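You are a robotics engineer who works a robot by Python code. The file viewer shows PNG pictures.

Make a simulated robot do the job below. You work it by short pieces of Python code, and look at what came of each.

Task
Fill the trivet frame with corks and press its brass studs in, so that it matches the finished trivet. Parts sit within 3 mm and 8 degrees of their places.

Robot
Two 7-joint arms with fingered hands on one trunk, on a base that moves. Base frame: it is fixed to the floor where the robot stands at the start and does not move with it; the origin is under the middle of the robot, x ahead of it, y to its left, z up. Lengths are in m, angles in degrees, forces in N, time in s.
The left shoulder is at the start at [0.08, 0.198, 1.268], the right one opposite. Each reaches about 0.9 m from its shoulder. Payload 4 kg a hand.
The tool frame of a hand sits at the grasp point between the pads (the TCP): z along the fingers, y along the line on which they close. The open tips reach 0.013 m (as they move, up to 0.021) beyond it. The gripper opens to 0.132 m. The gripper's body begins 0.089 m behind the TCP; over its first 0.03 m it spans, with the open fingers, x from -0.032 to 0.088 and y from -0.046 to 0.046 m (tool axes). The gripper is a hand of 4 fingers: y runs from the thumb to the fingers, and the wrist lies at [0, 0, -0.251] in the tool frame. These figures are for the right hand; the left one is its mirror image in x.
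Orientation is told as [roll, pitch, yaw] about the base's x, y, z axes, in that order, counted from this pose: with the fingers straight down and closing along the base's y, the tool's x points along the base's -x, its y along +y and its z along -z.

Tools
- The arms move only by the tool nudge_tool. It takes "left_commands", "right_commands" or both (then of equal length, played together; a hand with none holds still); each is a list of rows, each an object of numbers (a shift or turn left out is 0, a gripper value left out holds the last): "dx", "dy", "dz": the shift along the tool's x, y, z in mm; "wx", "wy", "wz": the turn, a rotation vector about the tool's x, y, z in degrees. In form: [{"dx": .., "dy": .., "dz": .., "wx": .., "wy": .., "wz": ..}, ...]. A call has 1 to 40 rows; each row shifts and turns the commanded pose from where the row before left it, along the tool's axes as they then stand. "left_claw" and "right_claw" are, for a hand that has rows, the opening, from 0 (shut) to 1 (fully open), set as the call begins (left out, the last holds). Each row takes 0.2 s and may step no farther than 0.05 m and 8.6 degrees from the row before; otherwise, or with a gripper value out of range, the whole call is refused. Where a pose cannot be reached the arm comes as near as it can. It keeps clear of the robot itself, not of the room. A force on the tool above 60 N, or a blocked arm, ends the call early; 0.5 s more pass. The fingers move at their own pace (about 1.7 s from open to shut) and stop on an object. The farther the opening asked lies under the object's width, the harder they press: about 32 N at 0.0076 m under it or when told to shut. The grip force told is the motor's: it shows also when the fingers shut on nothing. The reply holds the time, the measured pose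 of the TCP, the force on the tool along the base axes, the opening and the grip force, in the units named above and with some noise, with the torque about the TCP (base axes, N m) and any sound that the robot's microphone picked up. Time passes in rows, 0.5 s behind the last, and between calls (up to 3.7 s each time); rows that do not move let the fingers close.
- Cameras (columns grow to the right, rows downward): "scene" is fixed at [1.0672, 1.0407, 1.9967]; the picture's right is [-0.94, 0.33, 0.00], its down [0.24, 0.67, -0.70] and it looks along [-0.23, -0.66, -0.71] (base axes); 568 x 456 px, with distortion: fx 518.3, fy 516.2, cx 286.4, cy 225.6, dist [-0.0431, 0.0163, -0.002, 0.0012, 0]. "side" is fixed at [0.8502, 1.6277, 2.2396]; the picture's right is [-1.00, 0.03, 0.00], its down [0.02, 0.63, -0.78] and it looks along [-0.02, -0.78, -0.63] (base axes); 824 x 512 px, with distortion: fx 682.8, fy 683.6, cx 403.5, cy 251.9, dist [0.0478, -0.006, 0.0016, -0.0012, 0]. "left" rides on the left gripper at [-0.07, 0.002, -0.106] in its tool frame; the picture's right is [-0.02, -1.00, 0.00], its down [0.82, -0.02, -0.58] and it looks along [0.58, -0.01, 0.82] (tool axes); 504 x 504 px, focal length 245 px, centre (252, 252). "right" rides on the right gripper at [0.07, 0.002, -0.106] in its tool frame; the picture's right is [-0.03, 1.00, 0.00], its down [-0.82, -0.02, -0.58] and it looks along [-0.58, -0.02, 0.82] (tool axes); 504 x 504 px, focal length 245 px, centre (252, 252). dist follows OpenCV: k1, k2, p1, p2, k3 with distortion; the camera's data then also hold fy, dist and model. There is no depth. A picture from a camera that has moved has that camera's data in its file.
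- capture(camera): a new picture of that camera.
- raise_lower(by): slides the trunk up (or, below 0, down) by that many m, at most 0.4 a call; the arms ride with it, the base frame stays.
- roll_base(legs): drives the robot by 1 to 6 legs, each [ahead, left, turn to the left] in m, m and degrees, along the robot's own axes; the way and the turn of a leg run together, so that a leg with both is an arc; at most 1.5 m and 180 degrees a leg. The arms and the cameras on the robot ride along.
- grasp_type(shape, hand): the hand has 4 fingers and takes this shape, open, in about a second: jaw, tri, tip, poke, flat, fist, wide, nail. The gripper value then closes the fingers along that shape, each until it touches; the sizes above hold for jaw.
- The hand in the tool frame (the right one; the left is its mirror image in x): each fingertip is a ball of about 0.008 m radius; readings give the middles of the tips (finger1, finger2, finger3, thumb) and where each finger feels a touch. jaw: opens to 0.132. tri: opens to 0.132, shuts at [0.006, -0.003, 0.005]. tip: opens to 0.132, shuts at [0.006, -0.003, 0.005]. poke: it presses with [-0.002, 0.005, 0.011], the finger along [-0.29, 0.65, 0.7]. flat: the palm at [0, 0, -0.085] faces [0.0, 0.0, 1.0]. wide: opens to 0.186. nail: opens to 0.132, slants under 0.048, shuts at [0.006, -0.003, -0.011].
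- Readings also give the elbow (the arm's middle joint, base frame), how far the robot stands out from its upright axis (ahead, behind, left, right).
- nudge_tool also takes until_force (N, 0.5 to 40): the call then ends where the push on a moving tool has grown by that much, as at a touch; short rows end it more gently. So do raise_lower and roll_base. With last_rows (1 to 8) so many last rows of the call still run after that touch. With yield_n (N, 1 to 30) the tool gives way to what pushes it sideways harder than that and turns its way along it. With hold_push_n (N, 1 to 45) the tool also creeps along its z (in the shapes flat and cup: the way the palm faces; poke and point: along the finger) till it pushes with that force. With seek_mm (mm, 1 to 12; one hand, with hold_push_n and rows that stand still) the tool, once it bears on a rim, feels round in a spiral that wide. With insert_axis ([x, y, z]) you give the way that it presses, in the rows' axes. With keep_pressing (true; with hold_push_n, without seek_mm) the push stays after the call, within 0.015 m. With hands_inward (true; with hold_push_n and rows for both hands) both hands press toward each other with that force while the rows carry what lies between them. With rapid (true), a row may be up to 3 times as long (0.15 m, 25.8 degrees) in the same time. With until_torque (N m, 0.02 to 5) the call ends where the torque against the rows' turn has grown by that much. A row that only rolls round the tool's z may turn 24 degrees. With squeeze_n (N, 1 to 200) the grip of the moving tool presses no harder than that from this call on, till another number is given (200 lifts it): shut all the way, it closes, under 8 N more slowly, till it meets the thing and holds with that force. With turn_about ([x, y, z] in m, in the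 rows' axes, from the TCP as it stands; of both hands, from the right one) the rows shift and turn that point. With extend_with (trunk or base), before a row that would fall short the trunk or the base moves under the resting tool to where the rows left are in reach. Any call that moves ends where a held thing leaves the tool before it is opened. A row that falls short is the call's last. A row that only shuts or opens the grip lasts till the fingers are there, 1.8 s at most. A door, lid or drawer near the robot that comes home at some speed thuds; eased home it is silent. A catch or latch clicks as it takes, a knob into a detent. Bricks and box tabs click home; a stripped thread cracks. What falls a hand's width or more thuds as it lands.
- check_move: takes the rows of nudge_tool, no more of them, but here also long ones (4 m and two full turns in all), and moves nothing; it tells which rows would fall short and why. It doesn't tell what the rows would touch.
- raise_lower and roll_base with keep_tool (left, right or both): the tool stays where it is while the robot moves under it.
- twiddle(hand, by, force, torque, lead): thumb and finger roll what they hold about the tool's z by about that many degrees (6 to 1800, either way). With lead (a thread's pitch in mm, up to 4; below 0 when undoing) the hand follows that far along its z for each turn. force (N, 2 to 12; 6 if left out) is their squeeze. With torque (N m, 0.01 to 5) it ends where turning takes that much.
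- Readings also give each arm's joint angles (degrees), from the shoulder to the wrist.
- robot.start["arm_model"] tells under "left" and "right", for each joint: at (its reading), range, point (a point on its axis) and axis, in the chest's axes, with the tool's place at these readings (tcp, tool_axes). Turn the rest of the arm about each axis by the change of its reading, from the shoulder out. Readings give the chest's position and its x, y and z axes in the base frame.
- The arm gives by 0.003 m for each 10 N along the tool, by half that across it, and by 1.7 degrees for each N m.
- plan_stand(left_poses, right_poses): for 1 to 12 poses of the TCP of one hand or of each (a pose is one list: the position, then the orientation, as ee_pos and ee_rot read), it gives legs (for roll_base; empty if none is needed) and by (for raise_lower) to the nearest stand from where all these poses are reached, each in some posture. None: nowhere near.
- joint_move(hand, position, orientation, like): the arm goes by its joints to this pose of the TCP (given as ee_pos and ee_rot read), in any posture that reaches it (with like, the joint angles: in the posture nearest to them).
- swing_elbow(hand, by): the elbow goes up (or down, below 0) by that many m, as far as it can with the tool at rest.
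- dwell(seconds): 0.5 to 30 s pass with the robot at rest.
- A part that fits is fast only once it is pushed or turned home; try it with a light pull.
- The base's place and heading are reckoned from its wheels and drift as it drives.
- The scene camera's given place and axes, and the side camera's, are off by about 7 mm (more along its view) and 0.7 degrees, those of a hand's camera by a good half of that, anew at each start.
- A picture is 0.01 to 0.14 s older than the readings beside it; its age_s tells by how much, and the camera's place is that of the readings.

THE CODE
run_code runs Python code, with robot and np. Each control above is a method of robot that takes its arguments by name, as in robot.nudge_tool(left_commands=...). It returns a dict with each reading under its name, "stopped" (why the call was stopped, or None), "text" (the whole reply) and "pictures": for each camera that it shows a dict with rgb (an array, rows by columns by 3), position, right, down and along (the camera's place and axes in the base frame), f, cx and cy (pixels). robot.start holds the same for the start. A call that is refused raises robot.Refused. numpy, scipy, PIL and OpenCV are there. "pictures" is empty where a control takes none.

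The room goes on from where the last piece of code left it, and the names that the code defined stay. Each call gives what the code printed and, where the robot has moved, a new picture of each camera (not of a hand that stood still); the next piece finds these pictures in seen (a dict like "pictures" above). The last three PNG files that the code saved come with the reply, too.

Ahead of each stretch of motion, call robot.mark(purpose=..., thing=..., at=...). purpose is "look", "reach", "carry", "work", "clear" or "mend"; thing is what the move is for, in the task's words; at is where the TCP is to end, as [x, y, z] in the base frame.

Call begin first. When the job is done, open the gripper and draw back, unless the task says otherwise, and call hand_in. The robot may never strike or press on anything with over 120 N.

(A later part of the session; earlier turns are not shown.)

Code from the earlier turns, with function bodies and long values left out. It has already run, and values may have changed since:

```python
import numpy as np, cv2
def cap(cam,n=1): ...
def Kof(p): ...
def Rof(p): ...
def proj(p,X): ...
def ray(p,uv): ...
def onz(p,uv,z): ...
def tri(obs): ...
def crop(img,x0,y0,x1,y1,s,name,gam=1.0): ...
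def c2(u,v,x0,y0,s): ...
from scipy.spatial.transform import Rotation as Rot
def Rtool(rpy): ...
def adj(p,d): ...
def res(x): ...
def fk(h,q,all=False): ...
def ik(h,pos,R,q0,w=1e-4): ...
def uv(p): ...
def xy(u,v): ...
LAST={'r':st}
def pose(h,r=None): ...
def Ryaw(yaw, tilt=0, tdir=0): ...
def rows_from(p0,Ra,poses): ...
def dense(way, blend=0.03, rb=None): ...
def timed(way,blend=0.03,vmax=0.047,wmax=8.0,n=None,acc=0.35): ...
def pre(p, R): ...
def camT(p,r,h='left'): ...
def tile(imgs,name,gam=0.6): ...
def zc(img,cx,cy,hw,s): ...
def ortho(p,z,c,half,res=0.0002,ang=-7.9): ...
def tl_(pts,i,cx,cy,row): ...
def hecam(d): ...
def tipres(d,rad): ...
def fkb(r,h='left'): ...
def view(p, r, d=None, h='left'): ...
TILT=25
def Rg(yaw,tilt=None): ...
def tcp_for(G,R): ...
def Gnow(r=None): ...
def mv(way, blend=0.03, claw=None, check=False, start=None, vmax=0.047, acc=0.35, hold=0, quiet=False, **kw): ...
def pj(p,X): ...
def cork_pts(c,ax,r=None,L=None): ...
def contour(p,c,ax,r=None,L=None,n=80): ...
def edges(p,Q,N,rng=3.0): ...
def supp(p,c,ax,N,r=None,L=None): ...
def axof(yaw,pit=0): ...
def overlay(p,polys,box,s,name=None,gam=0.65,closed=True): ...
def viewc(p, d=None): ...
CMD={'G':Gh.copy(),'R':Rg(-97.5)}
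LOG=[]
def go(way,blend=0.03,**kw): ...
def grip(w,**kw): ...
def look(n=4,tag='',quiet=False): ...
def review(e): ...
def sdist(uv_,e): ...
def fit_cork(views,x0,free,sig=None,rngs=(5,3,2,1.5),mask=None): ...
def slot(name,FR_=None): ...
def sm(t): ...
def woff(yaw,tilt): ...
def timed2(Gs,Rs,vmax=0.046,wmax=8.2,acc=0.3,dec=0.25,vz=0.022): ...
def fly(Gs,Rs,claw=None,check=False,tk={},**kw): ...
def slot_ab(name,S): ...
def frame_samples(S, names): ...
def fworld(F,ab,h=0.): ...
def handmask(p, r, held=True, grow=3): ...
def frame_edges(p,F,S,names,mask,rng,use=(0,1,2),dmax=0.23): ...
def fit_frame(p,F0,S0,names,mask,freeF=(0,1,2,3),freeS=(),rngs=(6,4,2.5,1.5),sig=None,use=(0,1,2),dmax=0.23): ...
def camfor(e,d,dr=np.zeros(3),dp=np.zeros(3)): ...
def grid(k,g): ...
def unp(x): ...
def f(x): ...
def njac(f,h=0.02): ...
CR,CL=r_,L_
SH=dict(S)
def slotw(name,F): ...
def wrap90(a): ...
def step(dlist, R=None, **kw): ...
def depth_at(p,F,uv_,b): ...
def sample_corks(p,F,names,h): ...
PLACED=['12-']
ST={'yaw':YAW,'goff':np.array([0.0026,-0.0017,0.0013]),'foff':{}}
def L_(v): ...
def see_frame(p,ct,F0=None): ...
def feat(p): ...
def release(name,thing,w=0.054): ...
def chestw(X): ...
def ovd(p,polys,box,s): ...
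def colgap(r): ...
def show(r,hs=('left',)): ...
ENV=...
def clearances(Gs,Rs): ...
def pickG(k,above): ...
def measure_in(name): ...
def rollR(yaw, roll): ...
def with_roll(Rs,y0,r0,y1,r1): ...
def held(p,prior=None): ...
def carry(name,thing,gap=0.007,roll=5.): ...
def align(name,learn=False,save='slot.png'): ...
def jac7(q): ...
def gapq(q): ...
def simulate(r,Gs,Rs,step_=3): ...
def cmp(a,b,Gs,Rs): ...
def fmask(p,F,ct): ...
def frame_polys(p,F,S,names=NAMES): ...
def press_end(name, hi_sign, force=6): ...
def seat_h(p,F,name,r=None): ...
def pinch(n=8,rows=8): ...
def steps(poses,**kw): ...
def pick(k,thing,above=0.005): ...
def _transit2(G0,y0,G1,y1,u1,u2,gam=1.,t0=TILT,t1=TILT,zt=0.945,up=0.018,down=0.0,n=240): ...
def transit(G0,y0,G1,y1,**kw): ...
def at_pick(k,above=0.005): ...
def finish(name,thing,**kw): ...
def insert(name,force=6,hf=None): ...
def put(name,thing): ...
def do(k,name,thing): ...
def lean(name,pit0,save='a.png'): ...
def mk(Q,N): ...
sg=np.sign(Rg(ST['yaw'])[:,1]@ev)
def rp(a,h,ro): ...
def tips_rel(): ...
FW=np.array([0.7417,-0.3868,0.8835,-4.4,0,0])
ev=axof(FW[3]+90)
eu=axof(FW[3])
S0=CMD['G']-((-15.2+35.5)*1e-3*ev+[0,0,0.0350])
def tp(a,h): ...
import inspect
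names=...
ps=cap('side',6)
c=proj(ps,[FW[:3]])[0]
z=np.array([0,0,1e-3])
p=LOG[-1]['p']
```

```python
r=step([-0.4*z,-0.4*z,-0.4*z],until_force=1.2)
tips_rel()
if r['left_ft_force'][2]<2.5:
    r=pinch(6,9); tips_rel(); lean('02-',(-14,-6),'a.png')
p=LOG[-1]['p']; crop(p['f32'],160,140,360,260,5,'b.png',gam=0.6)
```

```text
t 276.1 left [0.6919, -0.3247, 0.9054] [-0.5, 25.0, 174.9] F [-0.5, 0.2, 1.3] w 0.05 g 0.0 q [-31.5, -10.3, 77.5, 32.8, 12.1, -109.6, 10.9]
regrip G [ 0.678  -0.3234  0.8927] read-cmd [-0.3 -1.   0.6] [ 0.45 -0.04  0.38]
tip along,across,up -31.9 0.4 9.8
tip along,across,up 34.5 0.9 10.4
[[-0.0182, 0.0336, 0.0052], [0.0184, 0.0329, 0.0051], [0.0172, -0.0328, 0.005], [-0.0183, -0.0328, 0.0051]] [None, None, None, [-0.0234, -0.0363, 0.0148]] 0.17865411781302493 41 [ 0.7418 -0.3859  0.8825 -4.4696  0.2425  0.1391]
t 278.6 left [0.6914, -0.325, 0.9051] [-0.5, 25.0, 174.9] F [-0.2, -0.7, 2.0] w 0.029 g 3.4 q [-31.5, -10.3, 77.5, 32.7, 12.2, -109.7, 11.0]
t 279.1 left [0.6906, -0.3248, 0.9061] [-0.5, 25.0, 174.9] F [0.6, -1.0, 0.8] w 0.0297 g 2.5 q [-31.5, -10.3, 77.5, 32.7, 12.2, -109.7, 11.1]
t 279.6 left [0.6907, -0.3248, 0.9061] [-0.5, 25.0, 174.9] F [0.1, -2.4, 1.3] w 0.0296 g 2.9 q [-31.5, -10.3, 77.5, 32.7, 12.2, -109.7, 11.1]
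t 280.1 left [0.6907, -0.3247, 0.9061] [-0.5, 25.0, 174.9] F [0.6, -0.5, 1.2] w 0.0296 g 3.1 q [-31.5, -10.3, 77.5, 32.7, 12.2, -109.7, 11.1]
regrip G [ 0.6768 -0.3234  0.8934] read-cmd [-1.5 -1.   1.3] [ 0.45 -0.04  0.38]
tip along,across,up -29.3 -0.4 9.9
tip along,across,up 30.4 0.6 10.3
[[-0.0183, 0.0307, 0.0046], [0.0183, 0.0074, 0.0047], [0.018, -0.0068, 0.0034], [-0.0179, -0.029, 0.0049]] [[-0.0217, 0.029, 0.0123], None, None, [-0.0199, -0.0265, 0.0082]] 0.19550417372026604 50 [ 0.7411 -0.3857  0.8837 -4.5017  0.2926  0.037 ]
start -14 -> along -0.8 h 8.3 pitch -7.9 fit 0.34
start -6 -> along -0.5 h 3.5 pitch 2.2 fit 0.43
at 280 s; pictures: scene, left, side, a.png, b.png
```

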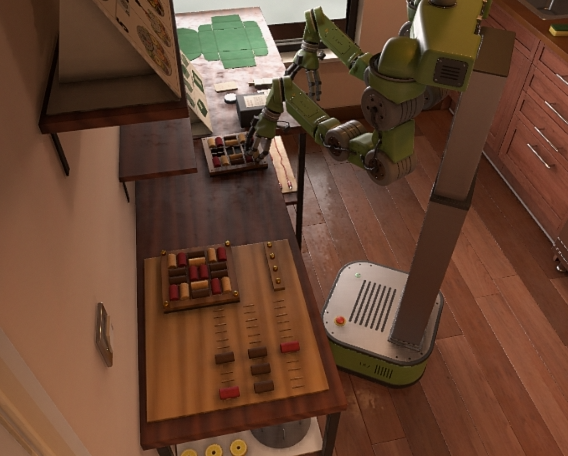

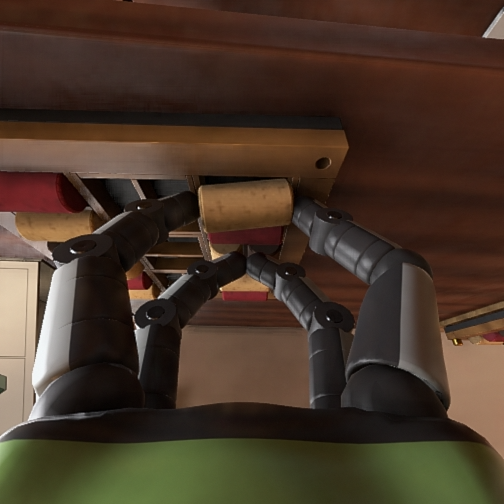

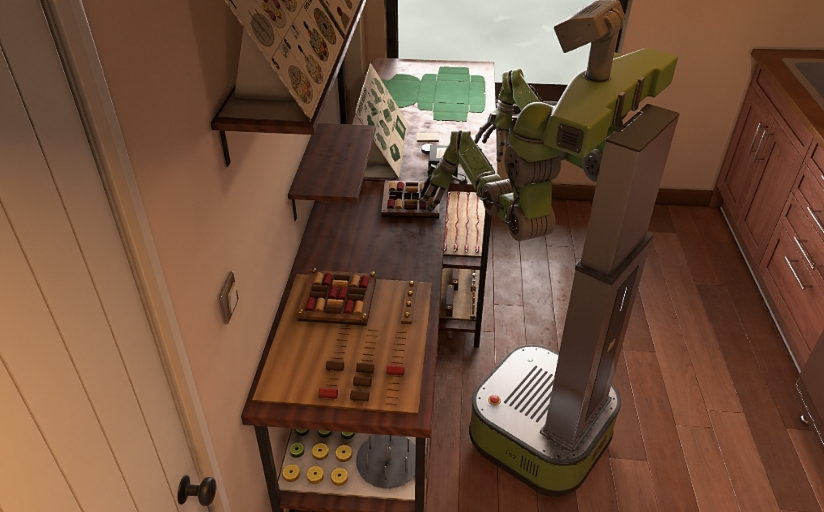

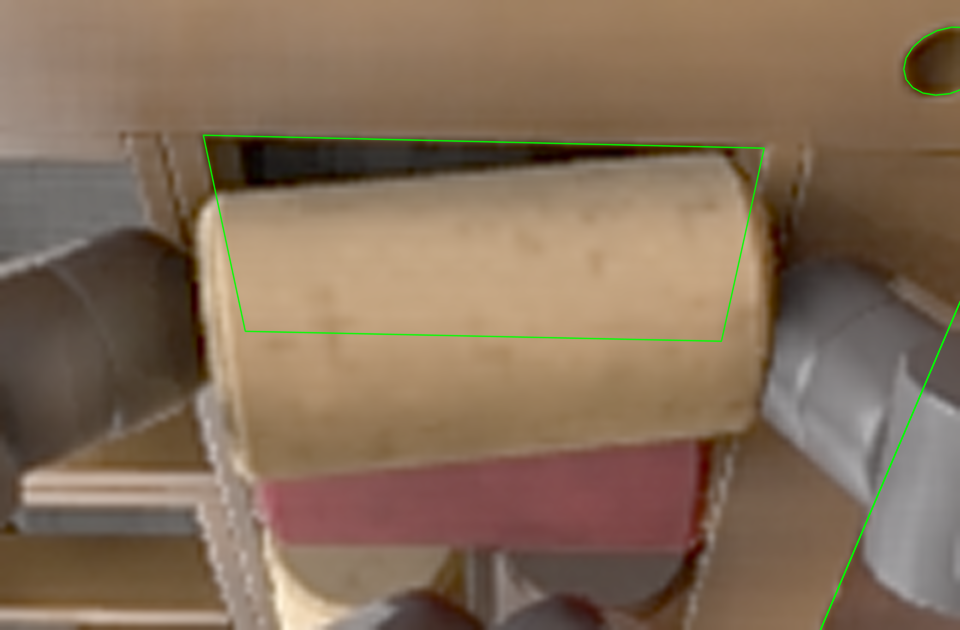

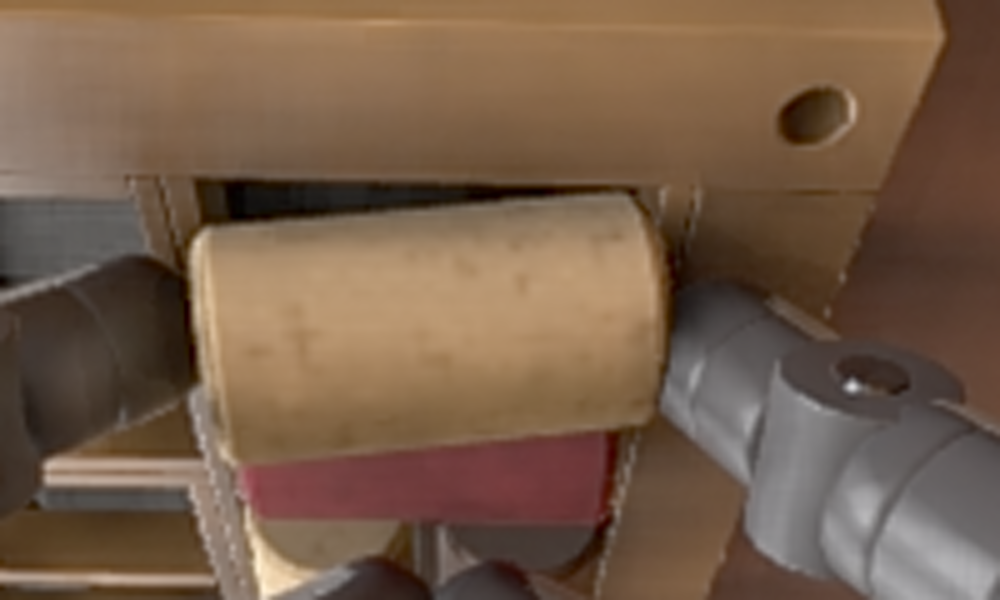

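```python
G0=CMD['G'].copy(); R0=Rg(ST['yaw'])
def rr(da,dz,ro): return (G0+da*1e-3*ev+dz*z,rollR(ST['yaw'],ro*sg)@R0)
r=steps([rr(0.3,1.4,-1.2),rr(0.9,2.4,-2.4),rr(1.5,2.6,-3.0)],until_force=4)
tips_rel(); lean('02-',(-8,-2),'a.png')
```

```text
t 281.0 left [0.6924, -0.3222, 0.9079] [2.9, 24.7, 176.3] F [0.0, -0.5, 0.8] w 0.0284 g 2.8 q [-30.6, -14.0, 79.1, 35.8, 12.5, -107.3, 9.9]
regrip G [ 0.7101 -0.3253  0.9023] read-cmd [31.7 -4.4  7.5] [-36.36   9.92 171.02]
tip along,across,up 35.2 37.7 19.0
tip along,across,up -22.9 32.1 19.9
[[-0.0181, 0.0293, 0.0054], [0.0179, 0.0063, 0.0054], [0.018, -0.0069, 0.0055], [-0.0179, -0.029, 0.0049]] [[-0.0198, 0.0243, 0.0052], None, None, [-0.0192, -0.024, 0.0068]] 0.1276344212473292 7 [ 7.3980e-01 -3.8940e-01  8.8300e-01 -4.4551e+00  3.2520e-01 -2.5000e-03]
start -8 -> along -1.4 h -1.9 pitch -29.1 fit 0.42
start -2 -> along -1.0 h 0.3 pitch -30.0 fit 0.28
at 281 s; pictures: scene, left, side, a.png
```

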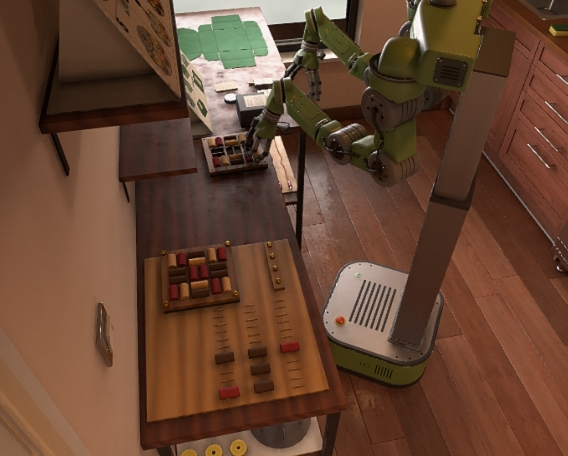

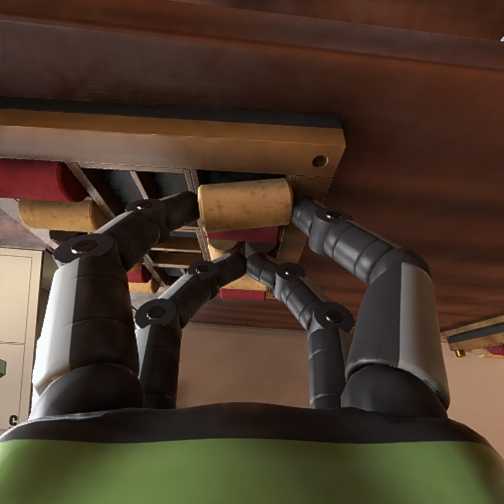

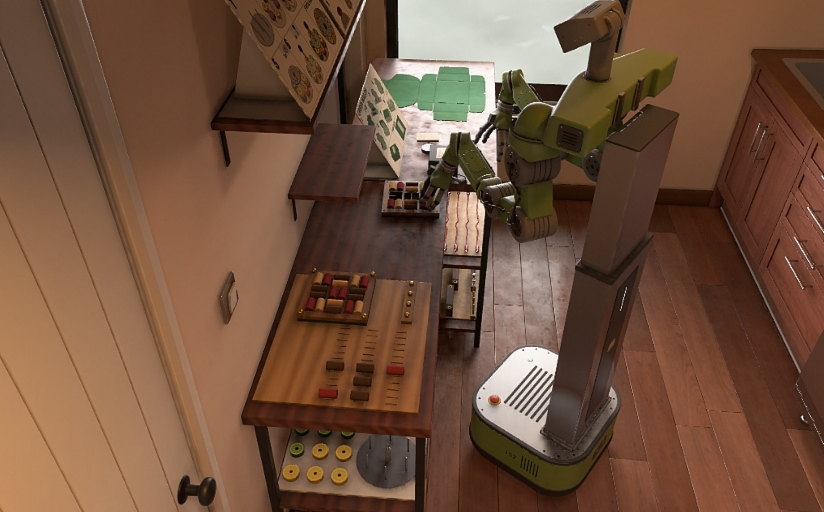

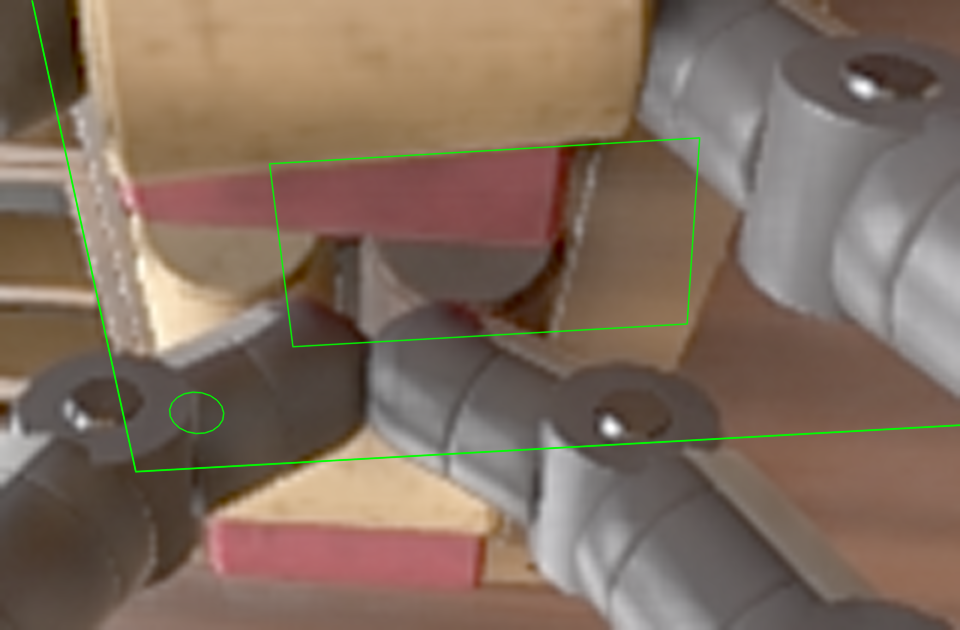

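```python
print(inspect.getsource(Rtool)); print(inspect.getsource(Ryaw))
RB=R0.copy(); R0=np.diag([-1.,1.,-1.])
def rr(da,dz,ro): return (GB+da*1e-3*ev+dz*z,rollR(ST['yaw'],ro*sg)@RB)
GB=G0.copy()
print(np.abs(Rg(ST['yaw'])-RB).max())
print('cmd vs intended',np.degrees(Rot.from_matrix(CMD['R']@rr(1.5,2.6,-3.0)[1].T).as_rotvec()))
ST['F']=np.array([0.7411,-0.3857,0.8835,-4.48,0.25,0.12])
tips_rel(); lean('02-',(-8,-2),'a.png')
# globals that helper functions depend on
import types
dep=set()
for n in names:
    fn=globals().get(n)
    if isinstance(fn,types.FunctionType):
        def walk(c):
            dep.update(c.co_names)
            for k in c.co_consts:
                if isinstance(k,types.CodeType): walk(k)
        walk(fn.__code__)
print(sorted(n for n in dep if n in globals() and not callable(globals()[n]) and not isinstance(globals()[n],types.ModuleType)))
```

```text
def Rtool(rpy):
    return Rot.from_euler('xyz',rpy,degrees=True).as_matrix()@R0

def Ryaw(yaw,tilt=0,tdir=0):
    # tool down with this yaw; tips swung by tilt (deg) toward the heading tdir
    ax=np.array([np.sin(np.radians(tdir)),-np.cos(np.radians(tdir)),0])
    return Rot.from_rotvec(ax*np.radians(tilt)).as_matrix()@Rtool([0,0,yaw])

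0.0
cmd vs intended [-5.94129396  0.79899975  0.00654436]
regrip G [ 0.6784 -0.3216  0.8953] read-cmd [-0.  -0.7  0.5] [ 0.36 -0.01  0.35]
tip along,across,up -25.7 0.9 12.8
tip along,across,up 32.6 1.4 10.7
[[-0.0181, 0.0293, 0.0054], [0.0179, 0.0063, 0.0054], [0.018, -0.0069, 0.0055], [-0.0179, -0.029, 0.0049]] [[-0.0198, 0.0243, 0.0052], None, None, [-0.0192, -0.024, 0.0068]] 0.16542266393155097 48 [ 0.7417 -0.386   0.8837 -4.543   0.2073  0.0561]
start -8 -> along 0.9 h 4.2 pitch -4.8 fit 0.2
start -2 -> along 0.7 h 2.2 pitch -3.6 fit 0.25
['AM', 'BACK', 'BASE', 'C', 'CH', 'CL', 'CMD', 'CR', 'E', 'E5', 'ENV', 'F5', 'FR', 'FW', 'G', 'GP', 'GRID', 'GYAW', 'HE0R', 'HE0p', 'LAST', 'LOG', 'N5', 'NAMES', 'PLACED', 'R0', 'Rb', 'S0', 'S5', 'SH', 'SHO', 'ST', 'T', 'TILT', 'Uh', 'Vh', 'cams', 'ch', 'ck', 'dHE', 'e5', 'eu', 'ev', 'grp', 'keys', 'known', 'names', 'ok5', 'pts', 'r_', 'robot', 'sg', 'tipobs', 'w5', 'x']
at 281 s; pictures: a.png
```

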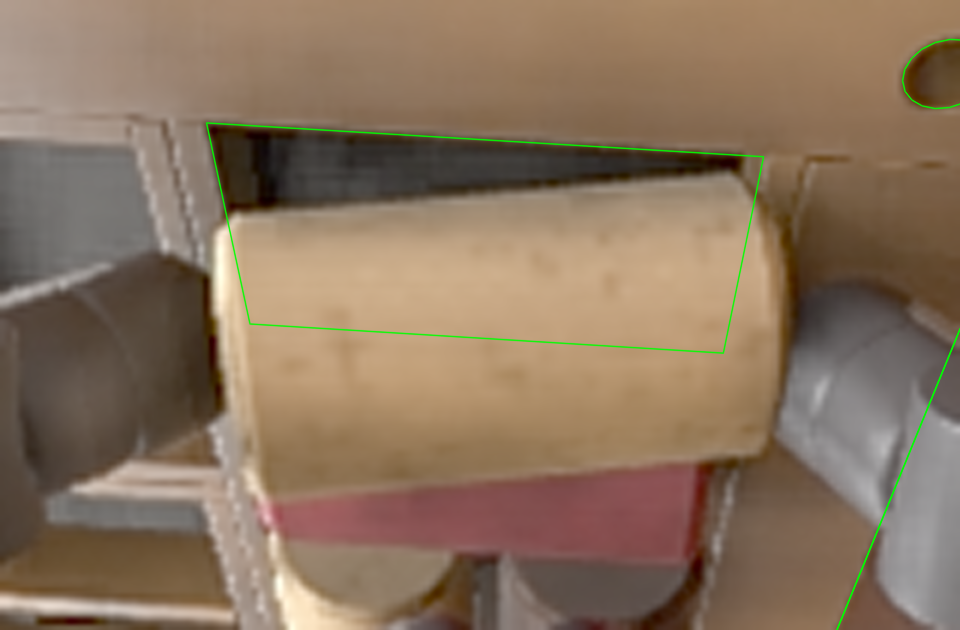

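```python
def held2(name,a0,h0,pit0,save='a.png'):
    p=look(8,'held2',quiet=True); F,er,n=see_frame(p,None,ST['F']); Sw=slotw(name,F); ST['F']=F
    a,b,ha,hb=slot_ab(name,SH); yaw=F[3]+(90 if hb>ha else 0); e1=axof(yaw); e2=axof(yaw-90); m=handmask(p,LAST['r'],held=None,grow=0)
    def mk(Q,N): qi=np.clip(Q.round().astype(int),0,503); return (m[qi[:,1],qi[:,0]]==0)
    x,ec=fit_cork([p],[*(Sw+a0*1e-3*e1+[0,0,h0*1e-3]),yaw,CR,CL,pit0],[0,1,2,3,6],sig=[2,2,3,1,5],rngs=(5,3,2,1.5),mask=mk)
    d=x[:3]-Sw; t=np.radians(x[6])
    print('along %.1f across %.1f h %.1f pitch %.1f dyaw %.1f fit %.2f frame %.2f %d'%(e1@d*1e3,e2@d*1e3,d[2]*1e3,x[6],x[3]-yaw,ec,er,n))
    for s_ in(-1,1): print(' bottom corner along %.1f h %.1f'%(e1@d*1e3+s_*22.05*np.cos(t)+12*np.sin(t),d[2]*1e3+s_*22.05*np.sin(t)-12*np.cos(t)))
    c=pj(p,Sw); overlay(p,frame_polys(p,F,SH,[name])+[(contour(p,x[:3],axof(x[3],x[6]))[0],(255,0,255))],(c[0]-80,c[1]-40,c[0]+80,c[1]+65),6,save,gam=0.5)
    return x,d,p
x_,d_,p=held2('02-',2,10.5,-10)
```

```text
along 1.7 across 0.5 h 10.1 pitch -11.0 dyaw 0.2 fit 0.17 frame 0.17 48
 bottom corner along -22.3 h 2.5
 bottom corner along 21.0 h -5.9
at 281 s; pictures: a.png
```

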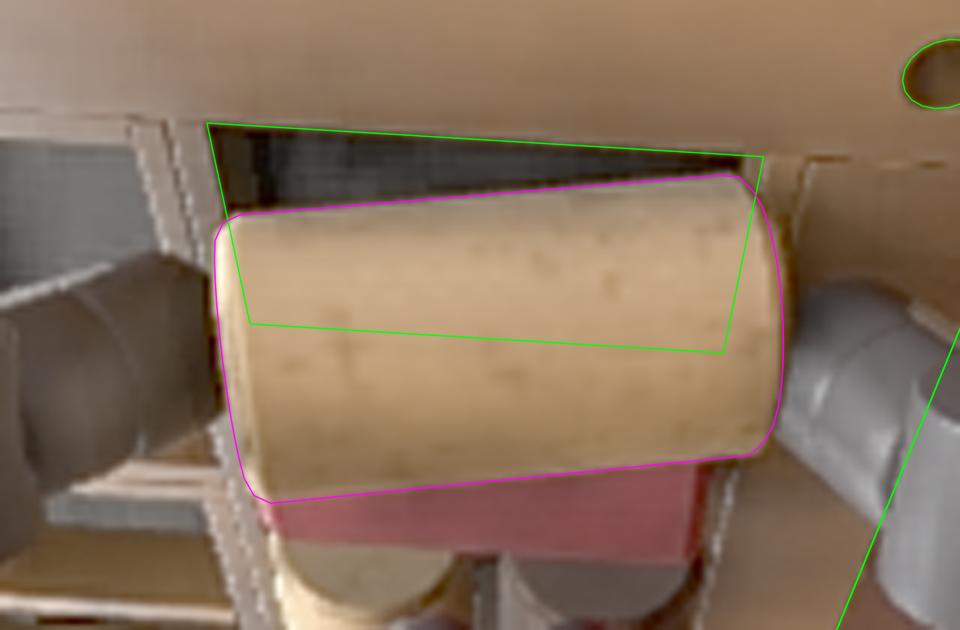

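```python
def about(cork_now,dc,dang,name_axis=None,n=3):
    # poses that shift the cork's centre by dc and raise its +ev end by dang degrees
    Gc,Rc=CMD['G'].copy(),CMD['R'].copy(); rel=cork_now-Gnow(); out=[]
    ax=np.cross(ev if name_axis is None else name_axis,[0,0,1.])
    for k in np.linspace(0,1,n+1)[1:]:
        Q=Rot.from_rotvec(ax*np.radians(dang*k)).as_matrix(); out.append((Gc+rel+dc*k-Q@rel,Q@Rc))
    return out
P_=about(x_[:3],-0.5e-3*ev-0.5e-3*eu+0.9*z,6.0)
print([ (np.round((g-CMD['G'])*1e3,1), np.round(R[:,1],3)) for g,R in P_], CMD['R'][:,1].round(3))
r=steps(P_,until_force=3)
tips_rel(); x_,d_,p=held2('02-',1.2,11,-5)
```

```text
[(array([-0.2, -0.2,  0.4]), array([-0.092, -0.996,  0.017])), (array([-0.4, -0.4,  0.7]), array([-0.092, -0.996, -0.018])), (array([-0.5, -0.6,  1.1]), array([-0.092, -0.994, -0.053]))] [-0.092 -0.994  0.052]
t 282.1 left [0.6909, -0.3241, 0.9094] [-3.6, 24.7, 173.3] F [-0.5, -1.3, -0.8] w 0.0285 g 3.8 q [-31.9, -7.4, 76.9, 30.0, 12.9, -112.7, 11.6]
regrip G [ 0.677  -0.3221  0.8968] read-cmd [-0.9 -0.6  0.9] [ 0.25 -0.11  0.06]
tip along,across,up -26.4 -0.1 10.9
tip along,across,up 30.4 0.6 14.8
[[-0.0181, 0.0293, 0.0054], [0.0179, 0.0063, 0.0054], [0.018, -0.006, 0.0049], [-0.0179, -0.0276, 0.0048]] [[-0.0185, 0.0248, 0.0058], None, None, [-0.0185, -0.0227, 0.0038]] 0.16659966977736534 48 [ 0.7413 -0.3858  0.8842 -4.4816  0.1756 -0.0349]
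along 0.7 across 0.3 h 10.6 pitch -4.3 dyaw -0.0 fit 0.16 frame 0.16 48
 bottom corner along -22.2 h 0.3
 bottom corner along 21.8 h -3.0
at 282 s; pictures: scene, left, side, a.png
```

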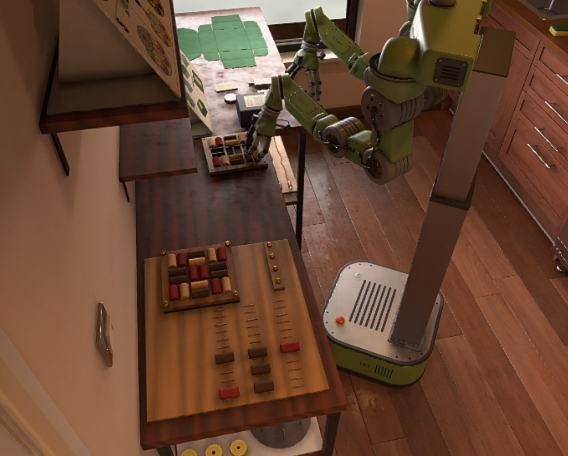

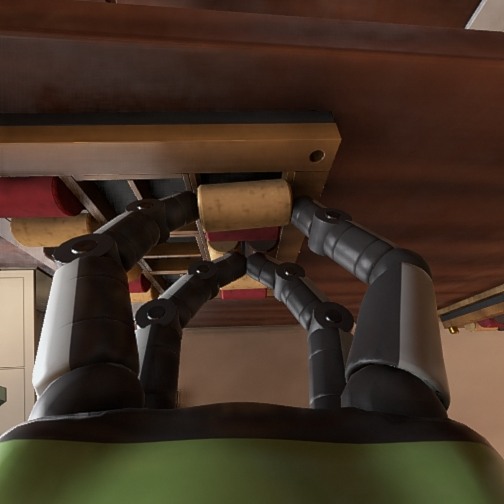

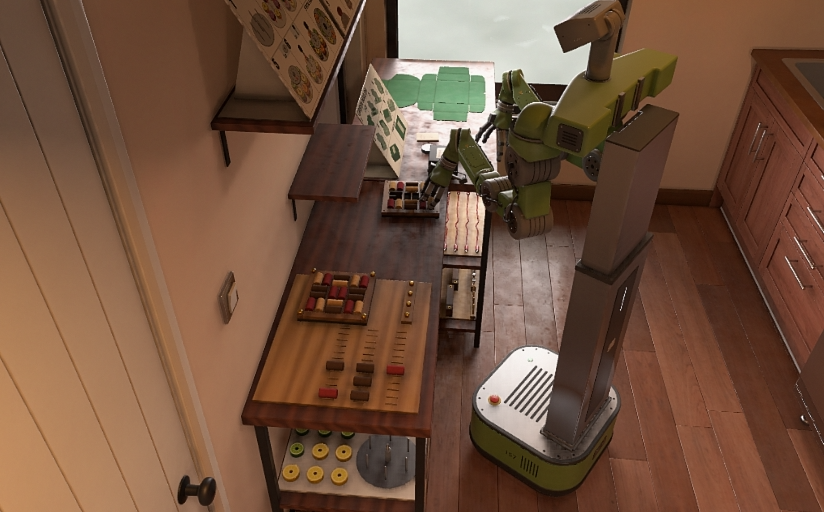

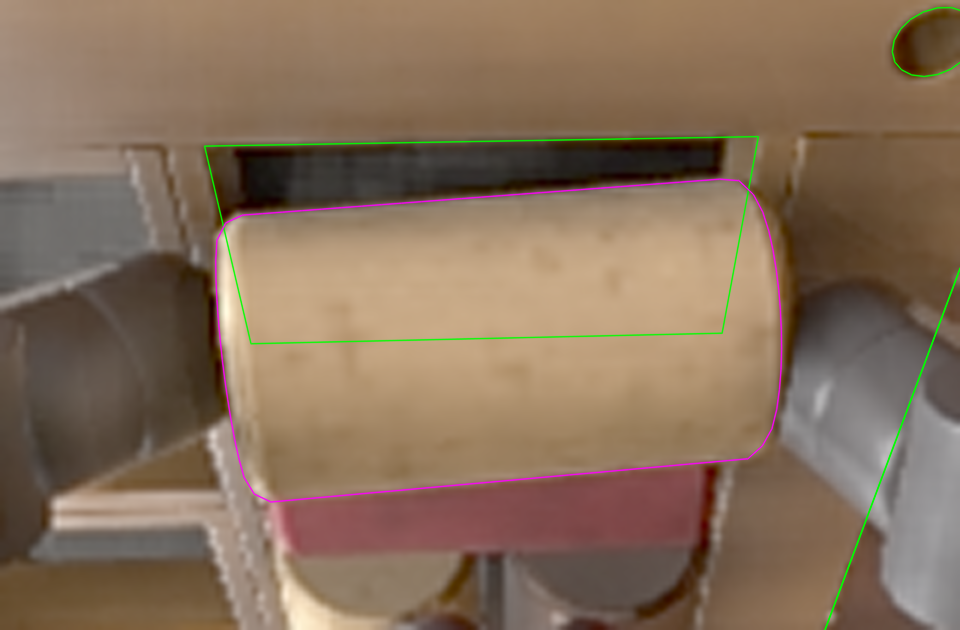

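```python
r=step([-0.5*z,-0.5*z],until_force=2)
x_,d_,p=held2('02-',0.8,9.8,-4.3)
t=np.radians(x_[6]); hi=ev@d_*1e3-22.05*np.cos(t)+12*np.sin(t)
if hi>-22.6 and r['left_ft_force'][2]<3:
    PLACED.remove('02-')
    release('02-','tan cork',w=0.052)
    p=LOG[-1]['p']; crop(p['f32'],160,140,360,260,5,'b.png',gam=0.6)
```

```text
t 283.2 STOPPED stopped in row 2 (left hand): the force on the tool changed by as much as was asked; the commanded pose now lies on the row's line, as far along as the tool got left [0.6911, -0.3241, 0.9091] [-3.6, 24.7, 173.5] F [0.3, -1.0, 0.4] w 0.029 g 3.6 q [-31.9, -7.4, 76.8, 30.0, 12.8, -112.6, 11.7]
along 0.6 across 0.4 h 10.5 pitch -4.5 dyaw 0.0 fit 0.17 frame 0.20 51
 bottom corner along -22.3 h 0.2
 bottom corner along 21.6 h -3.2
t 284.7 left [0.6911, -0.324, 0.9092] [-3.6, 24.7, 173.5] F [0.1, 0.3, -0.6] w 0.0544 g 0.0 q [-31.9, -7.4, 76.8, 30.0, 12.8, -112.6, 11.7]
02- seat height mm -0.3 pitch 0.5 fits 0.2 0.19 46
at 285 s; pictures: scene, left, side, a.png, seat.png, b.png
```

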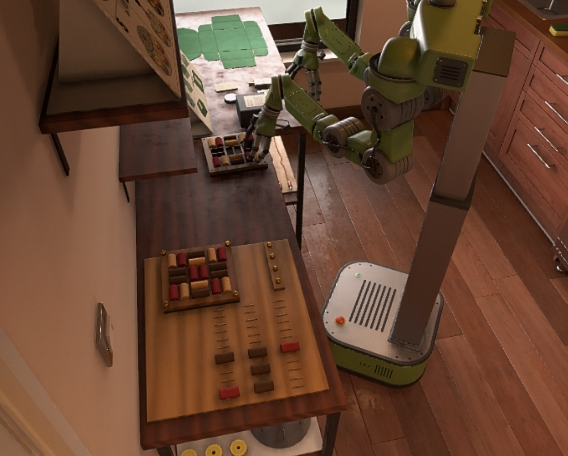

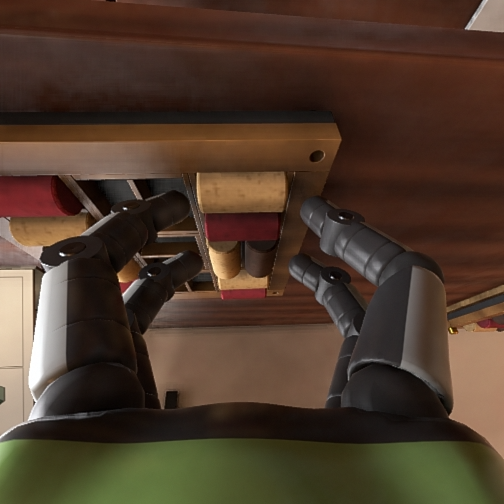

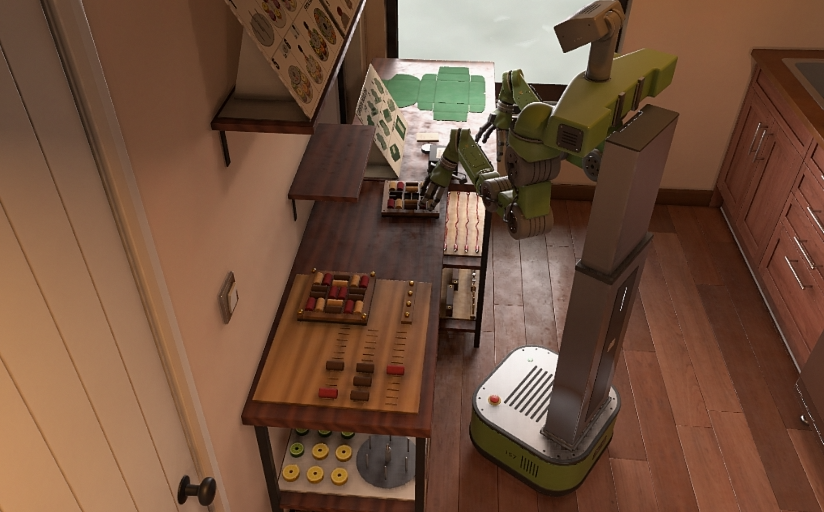

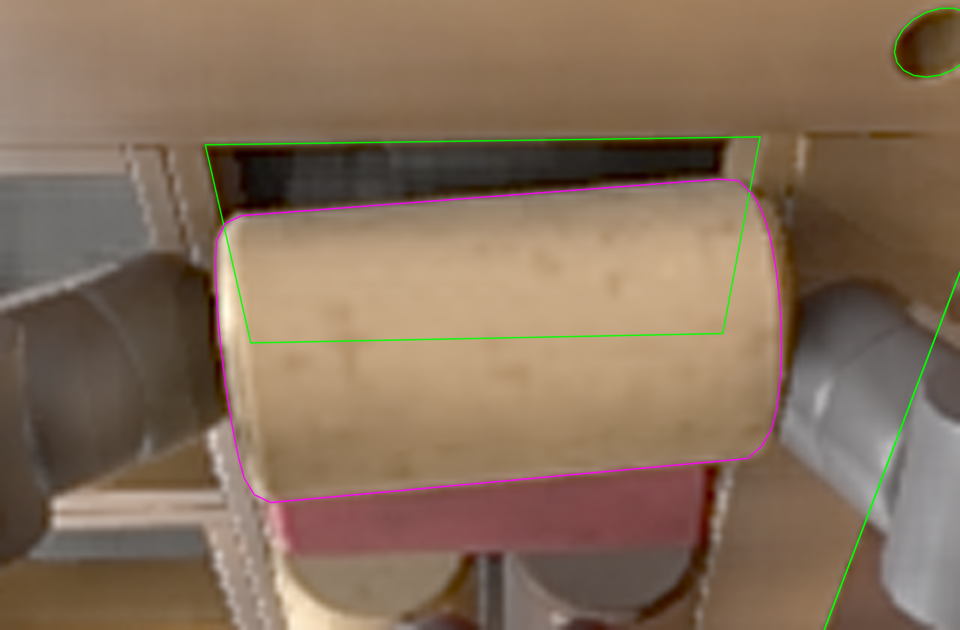

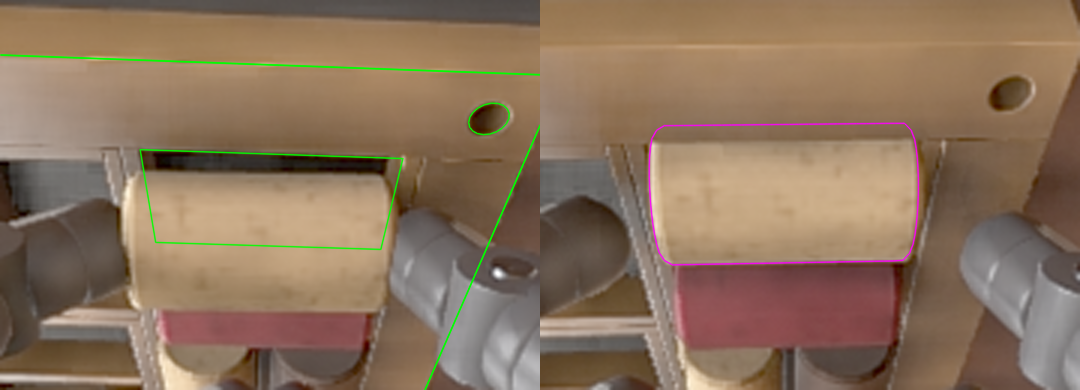

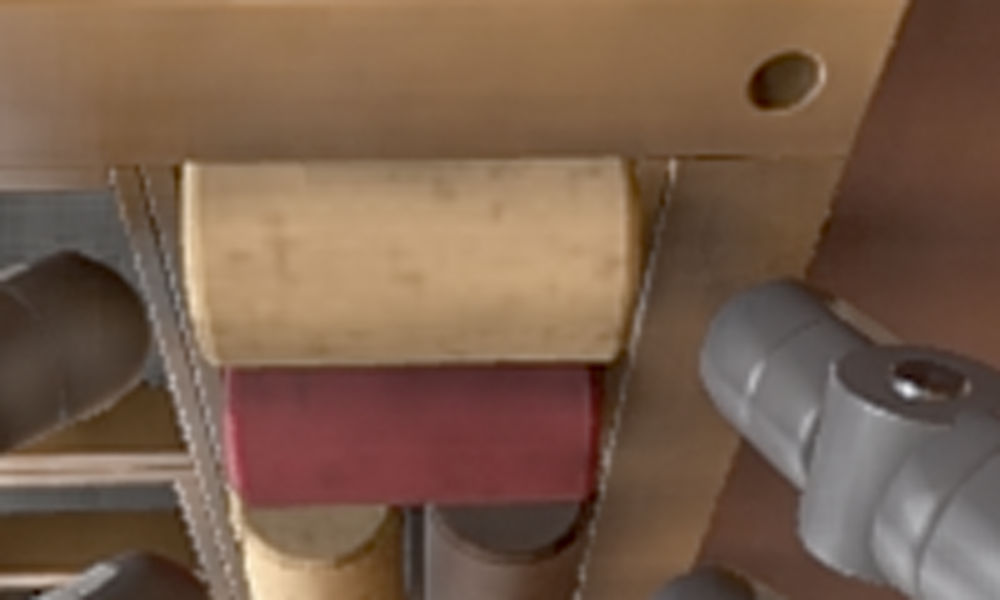

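```python
def cork_in(name,pit0=None,save=None):
    # pose of the held cork against its slot; along is counted toward the low end
    p=look(8,'dip '+name,quiet=True); F,er,n=see_frame(p,ST['ct'],ST['F']); Sw=slotw(name,F); ST['F']=F
    a,b,ha,hb=slot_ab(name,SH); yaw=F[3]+(90 if hb>ha else 0); e1=axof(yaw)
    if e1@ST['low']<0: yaw+=180; e1=-e1
    y=p['Rt'][:,1]*np.sign(p['Rt'][:,1]@e1); pit=np.degrees(np.arcsin(y[2])) if pit0 is None else pit0
    m=handmask(p,LAST['r'],held=None,grow=0)
    def mk(Q,N): qi=np.clip(Q.round().astype(int),0,503); return (m[qi[:,1],qi[:,0]]==0)|(np.abs(N[:,0])>0.7)
    x,ec=fit_cork([p],[*(p['G']+p['Rt']@ST['ct']),yaw,CR,CL,pit],[0,1,2,3,6],sig=[2,2,2,1,4],rngs=(5,3,2,1.5),mask=mk)
    d=x[:3]-Sw; t=np.radians(x[6]); al=e1@d*1e3; e2=np.cross([0,0,1.],e1)
    cor=[(al+s_*22.05*np.cos(t)+12*np.sin(t),d[2]*1e3+s_*22.05*np.sin(t)-12*np.cos(t)) for s_ in(-1,1)]
    print('dip: along %.1f across %.1f h %.1f pitch %.1f dyaw %.1f | corners (%.1f,%.1f) (%.1f,%.1f) | fits %.2f %.2f %d'%(al,e2@d*1e3,d[2]*1e3,x[6],x[3]-yaw,*cor[0],*cor[1],ec,er,n))
    c=pj(p,Sw); im=overlay(p,frame_polys(p,F,SH,[name])+[(contour(p,x[:3],axof(x[3],x[6]))[0],(255,0,255))],(170,135,335,245),4,save,gam=0.5)
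    ST.update(d=d,pit=x[6],al=al,cor=cor,im_dip=im,e1=e1,xc=x,ok=(ec<0.45 and er<0.45),ct=p['Rt'].T@(x[:3]-p['G'])); return d
def dipposes(dip,d):
    ct=ST['ct']; S=CMD['G']+CMD['R']@ct-d; poses=[]
    for h,c,k in dip:
        R=rollR(ST['yaw'],ST['roll']*k)@Rg(ST['yaw']); poses.append((S+[0,0,h*1e-3]+ST['low']*c*1e-3-R@ct,R))
    return poses
def dip1(name,hd=11.4):
    d=ST['d'].copy(); dip=[(15.4,-0.5,1),(12.8,-0.2,1),(hd,0.9,1)]
    if np.hypot(d[0],d[1])>0.0028: dip=[(max(16.5,d[2]*1000-1),-0.5,1)]+dip
    r=steps(dipposes(dip,d),until_force=5); cork_in(name,save='dip.png')
    if r['stopped'] or not ST['ok'] or r['left_ft_force'][2]>2.2 or ST['cor'][1][1]>-0.8 or abs(ST['al']-0.9)>2.6 or ST['pit']<-8: raise RuntimeError('check the dip')
def dip2(name,hf=None):
    ct=ST['ct']; pin=-(Rg(ST['yaw'])@ct)[2]*1000; hf=hf or float(np.clip(11.0-pin,4.0,7.5)); d=ST['d'].copy(); h0=d[2]*1000
    dip=[(9.6,1.4,0.9),((9.6+hf)/2,0.9,0.45),(hf,0.2,0)]
    if ST['al']<0.7: dip=[(min(h0,11.4),1.5,1)]+dip
    r=steps(dipposes(dip,d),until_force=5)
    if not r['stopped']: ST['roll']=0.
    d,pt,p=measure_in(name); al=ST['low']@d*1000
    if r['stopped'] or r['left_ft_force'][2]>2.6 or abs(al)>1.4 or d[2]*1000>hf+2.6 or abs(pt)>4: raise RuntimeError('check the insertion')
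def letgo(name,thing,w=0.054):
    h,pt=release(name,thing,w); print('read-cmd',((Gnow()-CMD['G'])*1000).round(1))
    if not -1.5<h<2.0 or abs(pt)>2: raise RuntimeError('check the seat')
def finish(name,thing): dip1(name); dip2(name); letgo(name,thing)
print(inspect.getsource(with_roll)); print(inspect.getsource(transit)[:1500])
FW[:4]=[0.7415,-0.3860,0.8835,-4.48]
y=CMD['R'][:,1]; ST['roll']=float(np.degrees(np.arcsin(-y[2]))); print(ST['roll'], np.degrees(Rot.from_matrix(CMD['R']@(rollR(ST['yaw'],ST['roll'])@Rg(ST['yaw'])).T).as_rotvec()), (Gnow()-CMD['G'])*1e3, PLACED)
```

```text
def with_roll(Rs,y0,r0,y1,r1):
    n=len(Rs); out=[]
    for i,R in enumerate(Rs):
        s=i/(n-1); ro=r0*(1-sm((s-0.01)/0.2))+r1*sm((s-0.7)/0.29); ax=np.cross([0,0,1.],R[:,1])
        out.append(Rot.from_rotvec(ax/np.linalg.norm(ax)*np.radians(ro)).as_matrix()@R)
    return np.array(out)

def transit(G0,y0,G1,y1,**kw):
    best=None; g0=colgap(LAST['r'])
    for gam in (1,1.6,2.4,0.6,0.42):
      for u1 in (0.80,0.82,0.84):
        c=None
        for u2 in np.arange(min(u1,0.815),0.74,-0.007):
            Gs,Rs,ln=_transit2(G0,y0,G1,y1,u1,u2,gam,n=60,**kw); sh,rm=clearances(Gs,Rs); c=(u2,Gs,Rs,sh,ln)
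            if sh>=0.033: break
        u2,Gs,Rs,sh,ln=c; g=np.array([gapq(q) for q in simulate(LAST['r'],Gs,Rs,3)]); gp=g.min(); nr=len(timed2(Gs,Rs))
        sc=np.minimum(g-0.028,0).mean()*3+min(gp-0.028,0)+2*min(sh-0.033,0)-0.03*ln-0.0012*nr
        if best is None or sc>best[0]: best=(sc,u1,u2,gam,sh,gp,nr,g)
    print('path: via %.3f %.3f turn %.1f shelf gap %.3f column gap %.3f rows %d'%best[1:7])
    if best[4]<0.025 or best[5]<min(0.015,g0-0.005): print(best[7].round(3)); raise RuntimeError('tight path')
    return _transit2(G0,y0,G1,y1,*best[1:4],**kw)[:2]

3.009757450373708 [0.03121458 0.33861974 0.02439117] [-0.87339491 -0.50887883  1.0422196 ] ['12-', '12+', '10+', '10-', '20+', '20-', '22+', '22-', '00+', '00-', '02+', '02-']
at 285 s; pictures: none, as the robot has not moved
```

```python
pick('A4','brown cork',0.0042)
p=carry('21-','brown cork')
```

```text
path: via 0.820 0.780 turn 1.6 shelf gap 0.033 column gap 0.029 rows 25
t 290.8 left [0.9793, 0.4088, 0.8973] [-0.2, 25.2, -98.0] F [0.0, 0.0, -0.2] w 0.0561 g 0.0 q [61.7, 24.2, 48.1, 21.7, 7.8, -98.5, 2.4]
at A4 G [0.9773 0.395  0.8846] read-cmd [-2.8  1.2  1. ] [0.22 0.15 0.23]
pick error mm [-0.3 -0.2 -0. ] yaw -8.1 fit 0.23
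t 293.2 left [0.9792, 0.4089, 0.8973] [-0.2, 25.2, -98.0] F [-0.2, -0.1, 0.1] w 0.0261 g 7.6 q [61.7, 24.2, 48.0, 21.6, 7.8, -98.4, 2.4]
in hand [-0.5  0.7  5.5] world [ 0.9  1.7 -5.2] 0.16
path: via 0.840 0.745 turn 1.0 shelf gap 0.027 column gap 0.008 rows 28
[0.156 0.156 0.146 0.132 0.119 0.107 0.095 0.083 0.071 0.059 0.045 0.032
 0.02  0.012 0.008 0.012 0.026 0.043 0.066 0.093 0.124 0.157 0.158]
Traceback (most recent call last):
  File "code98", line 2, in <module>
    p=carry('21-','brown cork')
  File "code45", line 29, in carry
    Gs,Rs=transit(CMD['G'],ST['yaw'],G,yaw,up=0.016,down=0.010); Rs=with_roll(Rs,ST['yaw'],0,yaw,roll); print('with roll',np.round(clearances(Gs,Rs),3))
          ~~~~~~~^^^^^^^^^^^^^^^^^^^^^^^^^^^^^^^^^^^^^^^^^^^^^^
  File "code58", line 28, in transit
    if best[4]<0.025 or best[5]<min(0.015,g0-0.005): print(best[7].round(3)); raise RuntimeError('tight path')
                                                                              ^^^^^^^^^^^^^^^^^^^^^^^^^^^^^^^^
RuntimeError: tight path
at 293 s; pictures: scene, left, side
```

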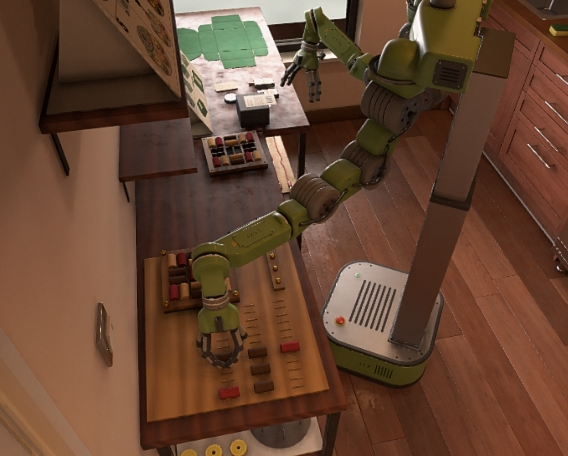

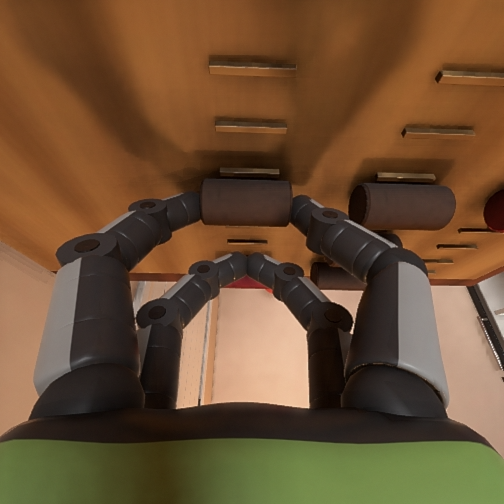

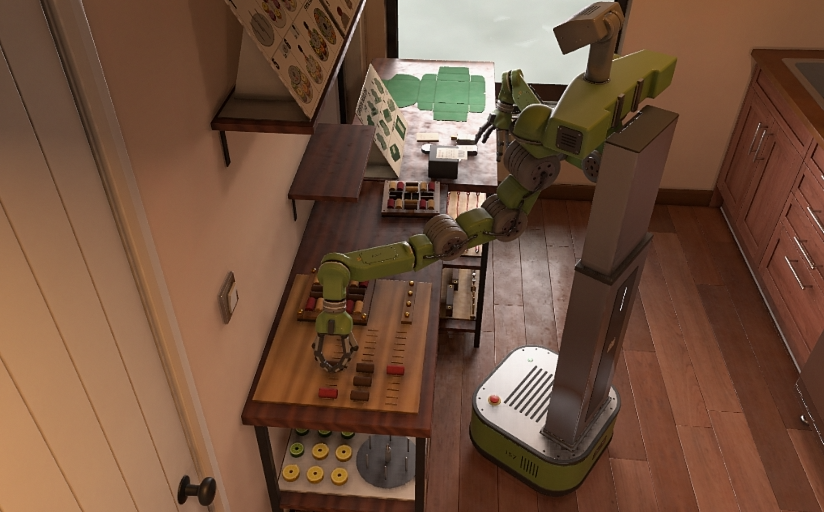

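```python
print(ENV.shape if hasattr(ENV,'shape') else ENV)
for nm in ('21-','21+','12-','12+','10-'):
    G=slotw(nm,FW)+[0,0,0.024]
    print(nm,uv(G),[np.round(clearances(np.array([G]),np.array([rollR(-274.5,ro)@Rg(-274.5)])),3) for ro in(-5,0,5)])
print(Rg(-274.5)[:,1])
```

```text
(210, 3)
21- [ 0.83651237 -0.3115057 ] [array([0.014, 0.566]), array([0.028, 0.551]), array([0.042, 0.536])]
21+ [ 0.83553271 -0.28372988] [array([0.015, 0.547]), array([0.03 , 0.531]), array([0.044, 0.516])]
12- [ 0.77895904 -0.25787389] [array([0.067, 0.487]), array([0.087, 0.472]), array([0.1  , 0.458])]
12+ [ 0.77797938 -0.23009807] [array([0.069, 0.468]), array([0.088, 0.453]), array([0.102, 0.438])]
10- [ 0.78288057 -0.36905903] [array([0.062, 0.57 ]), array([0.081, 0.557]), array([0.094, 0.545])]
[-9.96917334e-01  7.84590957e-02 -1.41460630e-16]
at 293 s; pictures: none, as the robot has not moved
```

```python
def transit(G0,y0,G1,y1,**kw):
    best=None; g0=colgap(LAST['r']); t0,t1=kw.get('t0',TILT),kw.get('t1',TILT)
    need=min(0.033,clearances([G0],[Rg(y0,t0)])[0]-0.002,clearances([G1],[Rg(y1,t1)])[0]-0.002)
    for gam in (1,1.6,2.4,0.6,0.42):
      for u1 in (0.80,0.82,0.84):
        c=None
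        for u2 in np.arange(min(u1,0.815),0.74,-0.007):
            Gs,Rs,ln=_transit2(G0,y0,G1,y1,u1,u2,gam,n=60,**kw); sh,rm=clearances(Gs,Rs); c=(u2,Gs,Rs,sh,ln)
            if sh>=need: break
        u2,Gs,Rs,sh,ln=c; g=np.array([gapq(q) for q in simulate(LAST['r'],Gs,Rs,3)]); gp=g.min(); nr=len(timed2(Gs,Rs))
        sc=np.minimum(g-0.028,0).mean()*3+min(gp-0.028,0)+2*min(sh-need,0)-0.03*ln-0.0012*nr
        if best is None or sc>best[0]: best=(sc,u1,u2,gam,sh,gp,nr,g)
    print('path: via %.3f %.3f turn %.1f shelf gap %.3f column gap %.3f rows %d'%best[1:7])
    if best[4]<0.023 or best[5]<min(0.015,g0-0.005): print(best[7].round(3)); raise RuntimeError('tight path')
    return _transit2(G0,y0,G1,y1,*best[1:4],**kw)[:2]
p=carry('21-','brown cork')
```

```text
path: via 0.820 0.780 turn 0.6 shelf gap 0.026 column gap 0.027 rows 29
with roll [0.023 0.37 ]
t 294.7 STOPPED stopped in row 6 (left hand): the held thing left the tool; the commanded pose is now the measured one left [0.9867, 0.379, 0.9531] [-0.1, 25.3, -108.5] F [-0.1, 0.0, 0.7] w 0.009 g 0.1 q [59.8, 16.5, 60.2, 26.3, 13.3, -105.5, -5.7]
  !! stopped in row 6 (left hand): the held thing left the tool; the commanded pose is now the measured one
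Traceback (most recent call last):
  File "code100", line 16, in <module>
    p=carry('21-','brown cork')
  File "code45", line 30, in carry
    r=fly(Gs,Rs); ST.update(yaw=yaw,key=key,gap=gap,roll=roll)
  File "code24", line 48, in fly
    if r['stopped']: raise RuntimeError(r['stopped'])
                     ^^^^^^^^^^^^^^^^^^^^^^^^^^^^^^^^
RuntimeError: stopped in row 6 (left hand): the held thing left the tool; the commanded pose is now the measured one
at 295 s; pictures: scene, left, side
```

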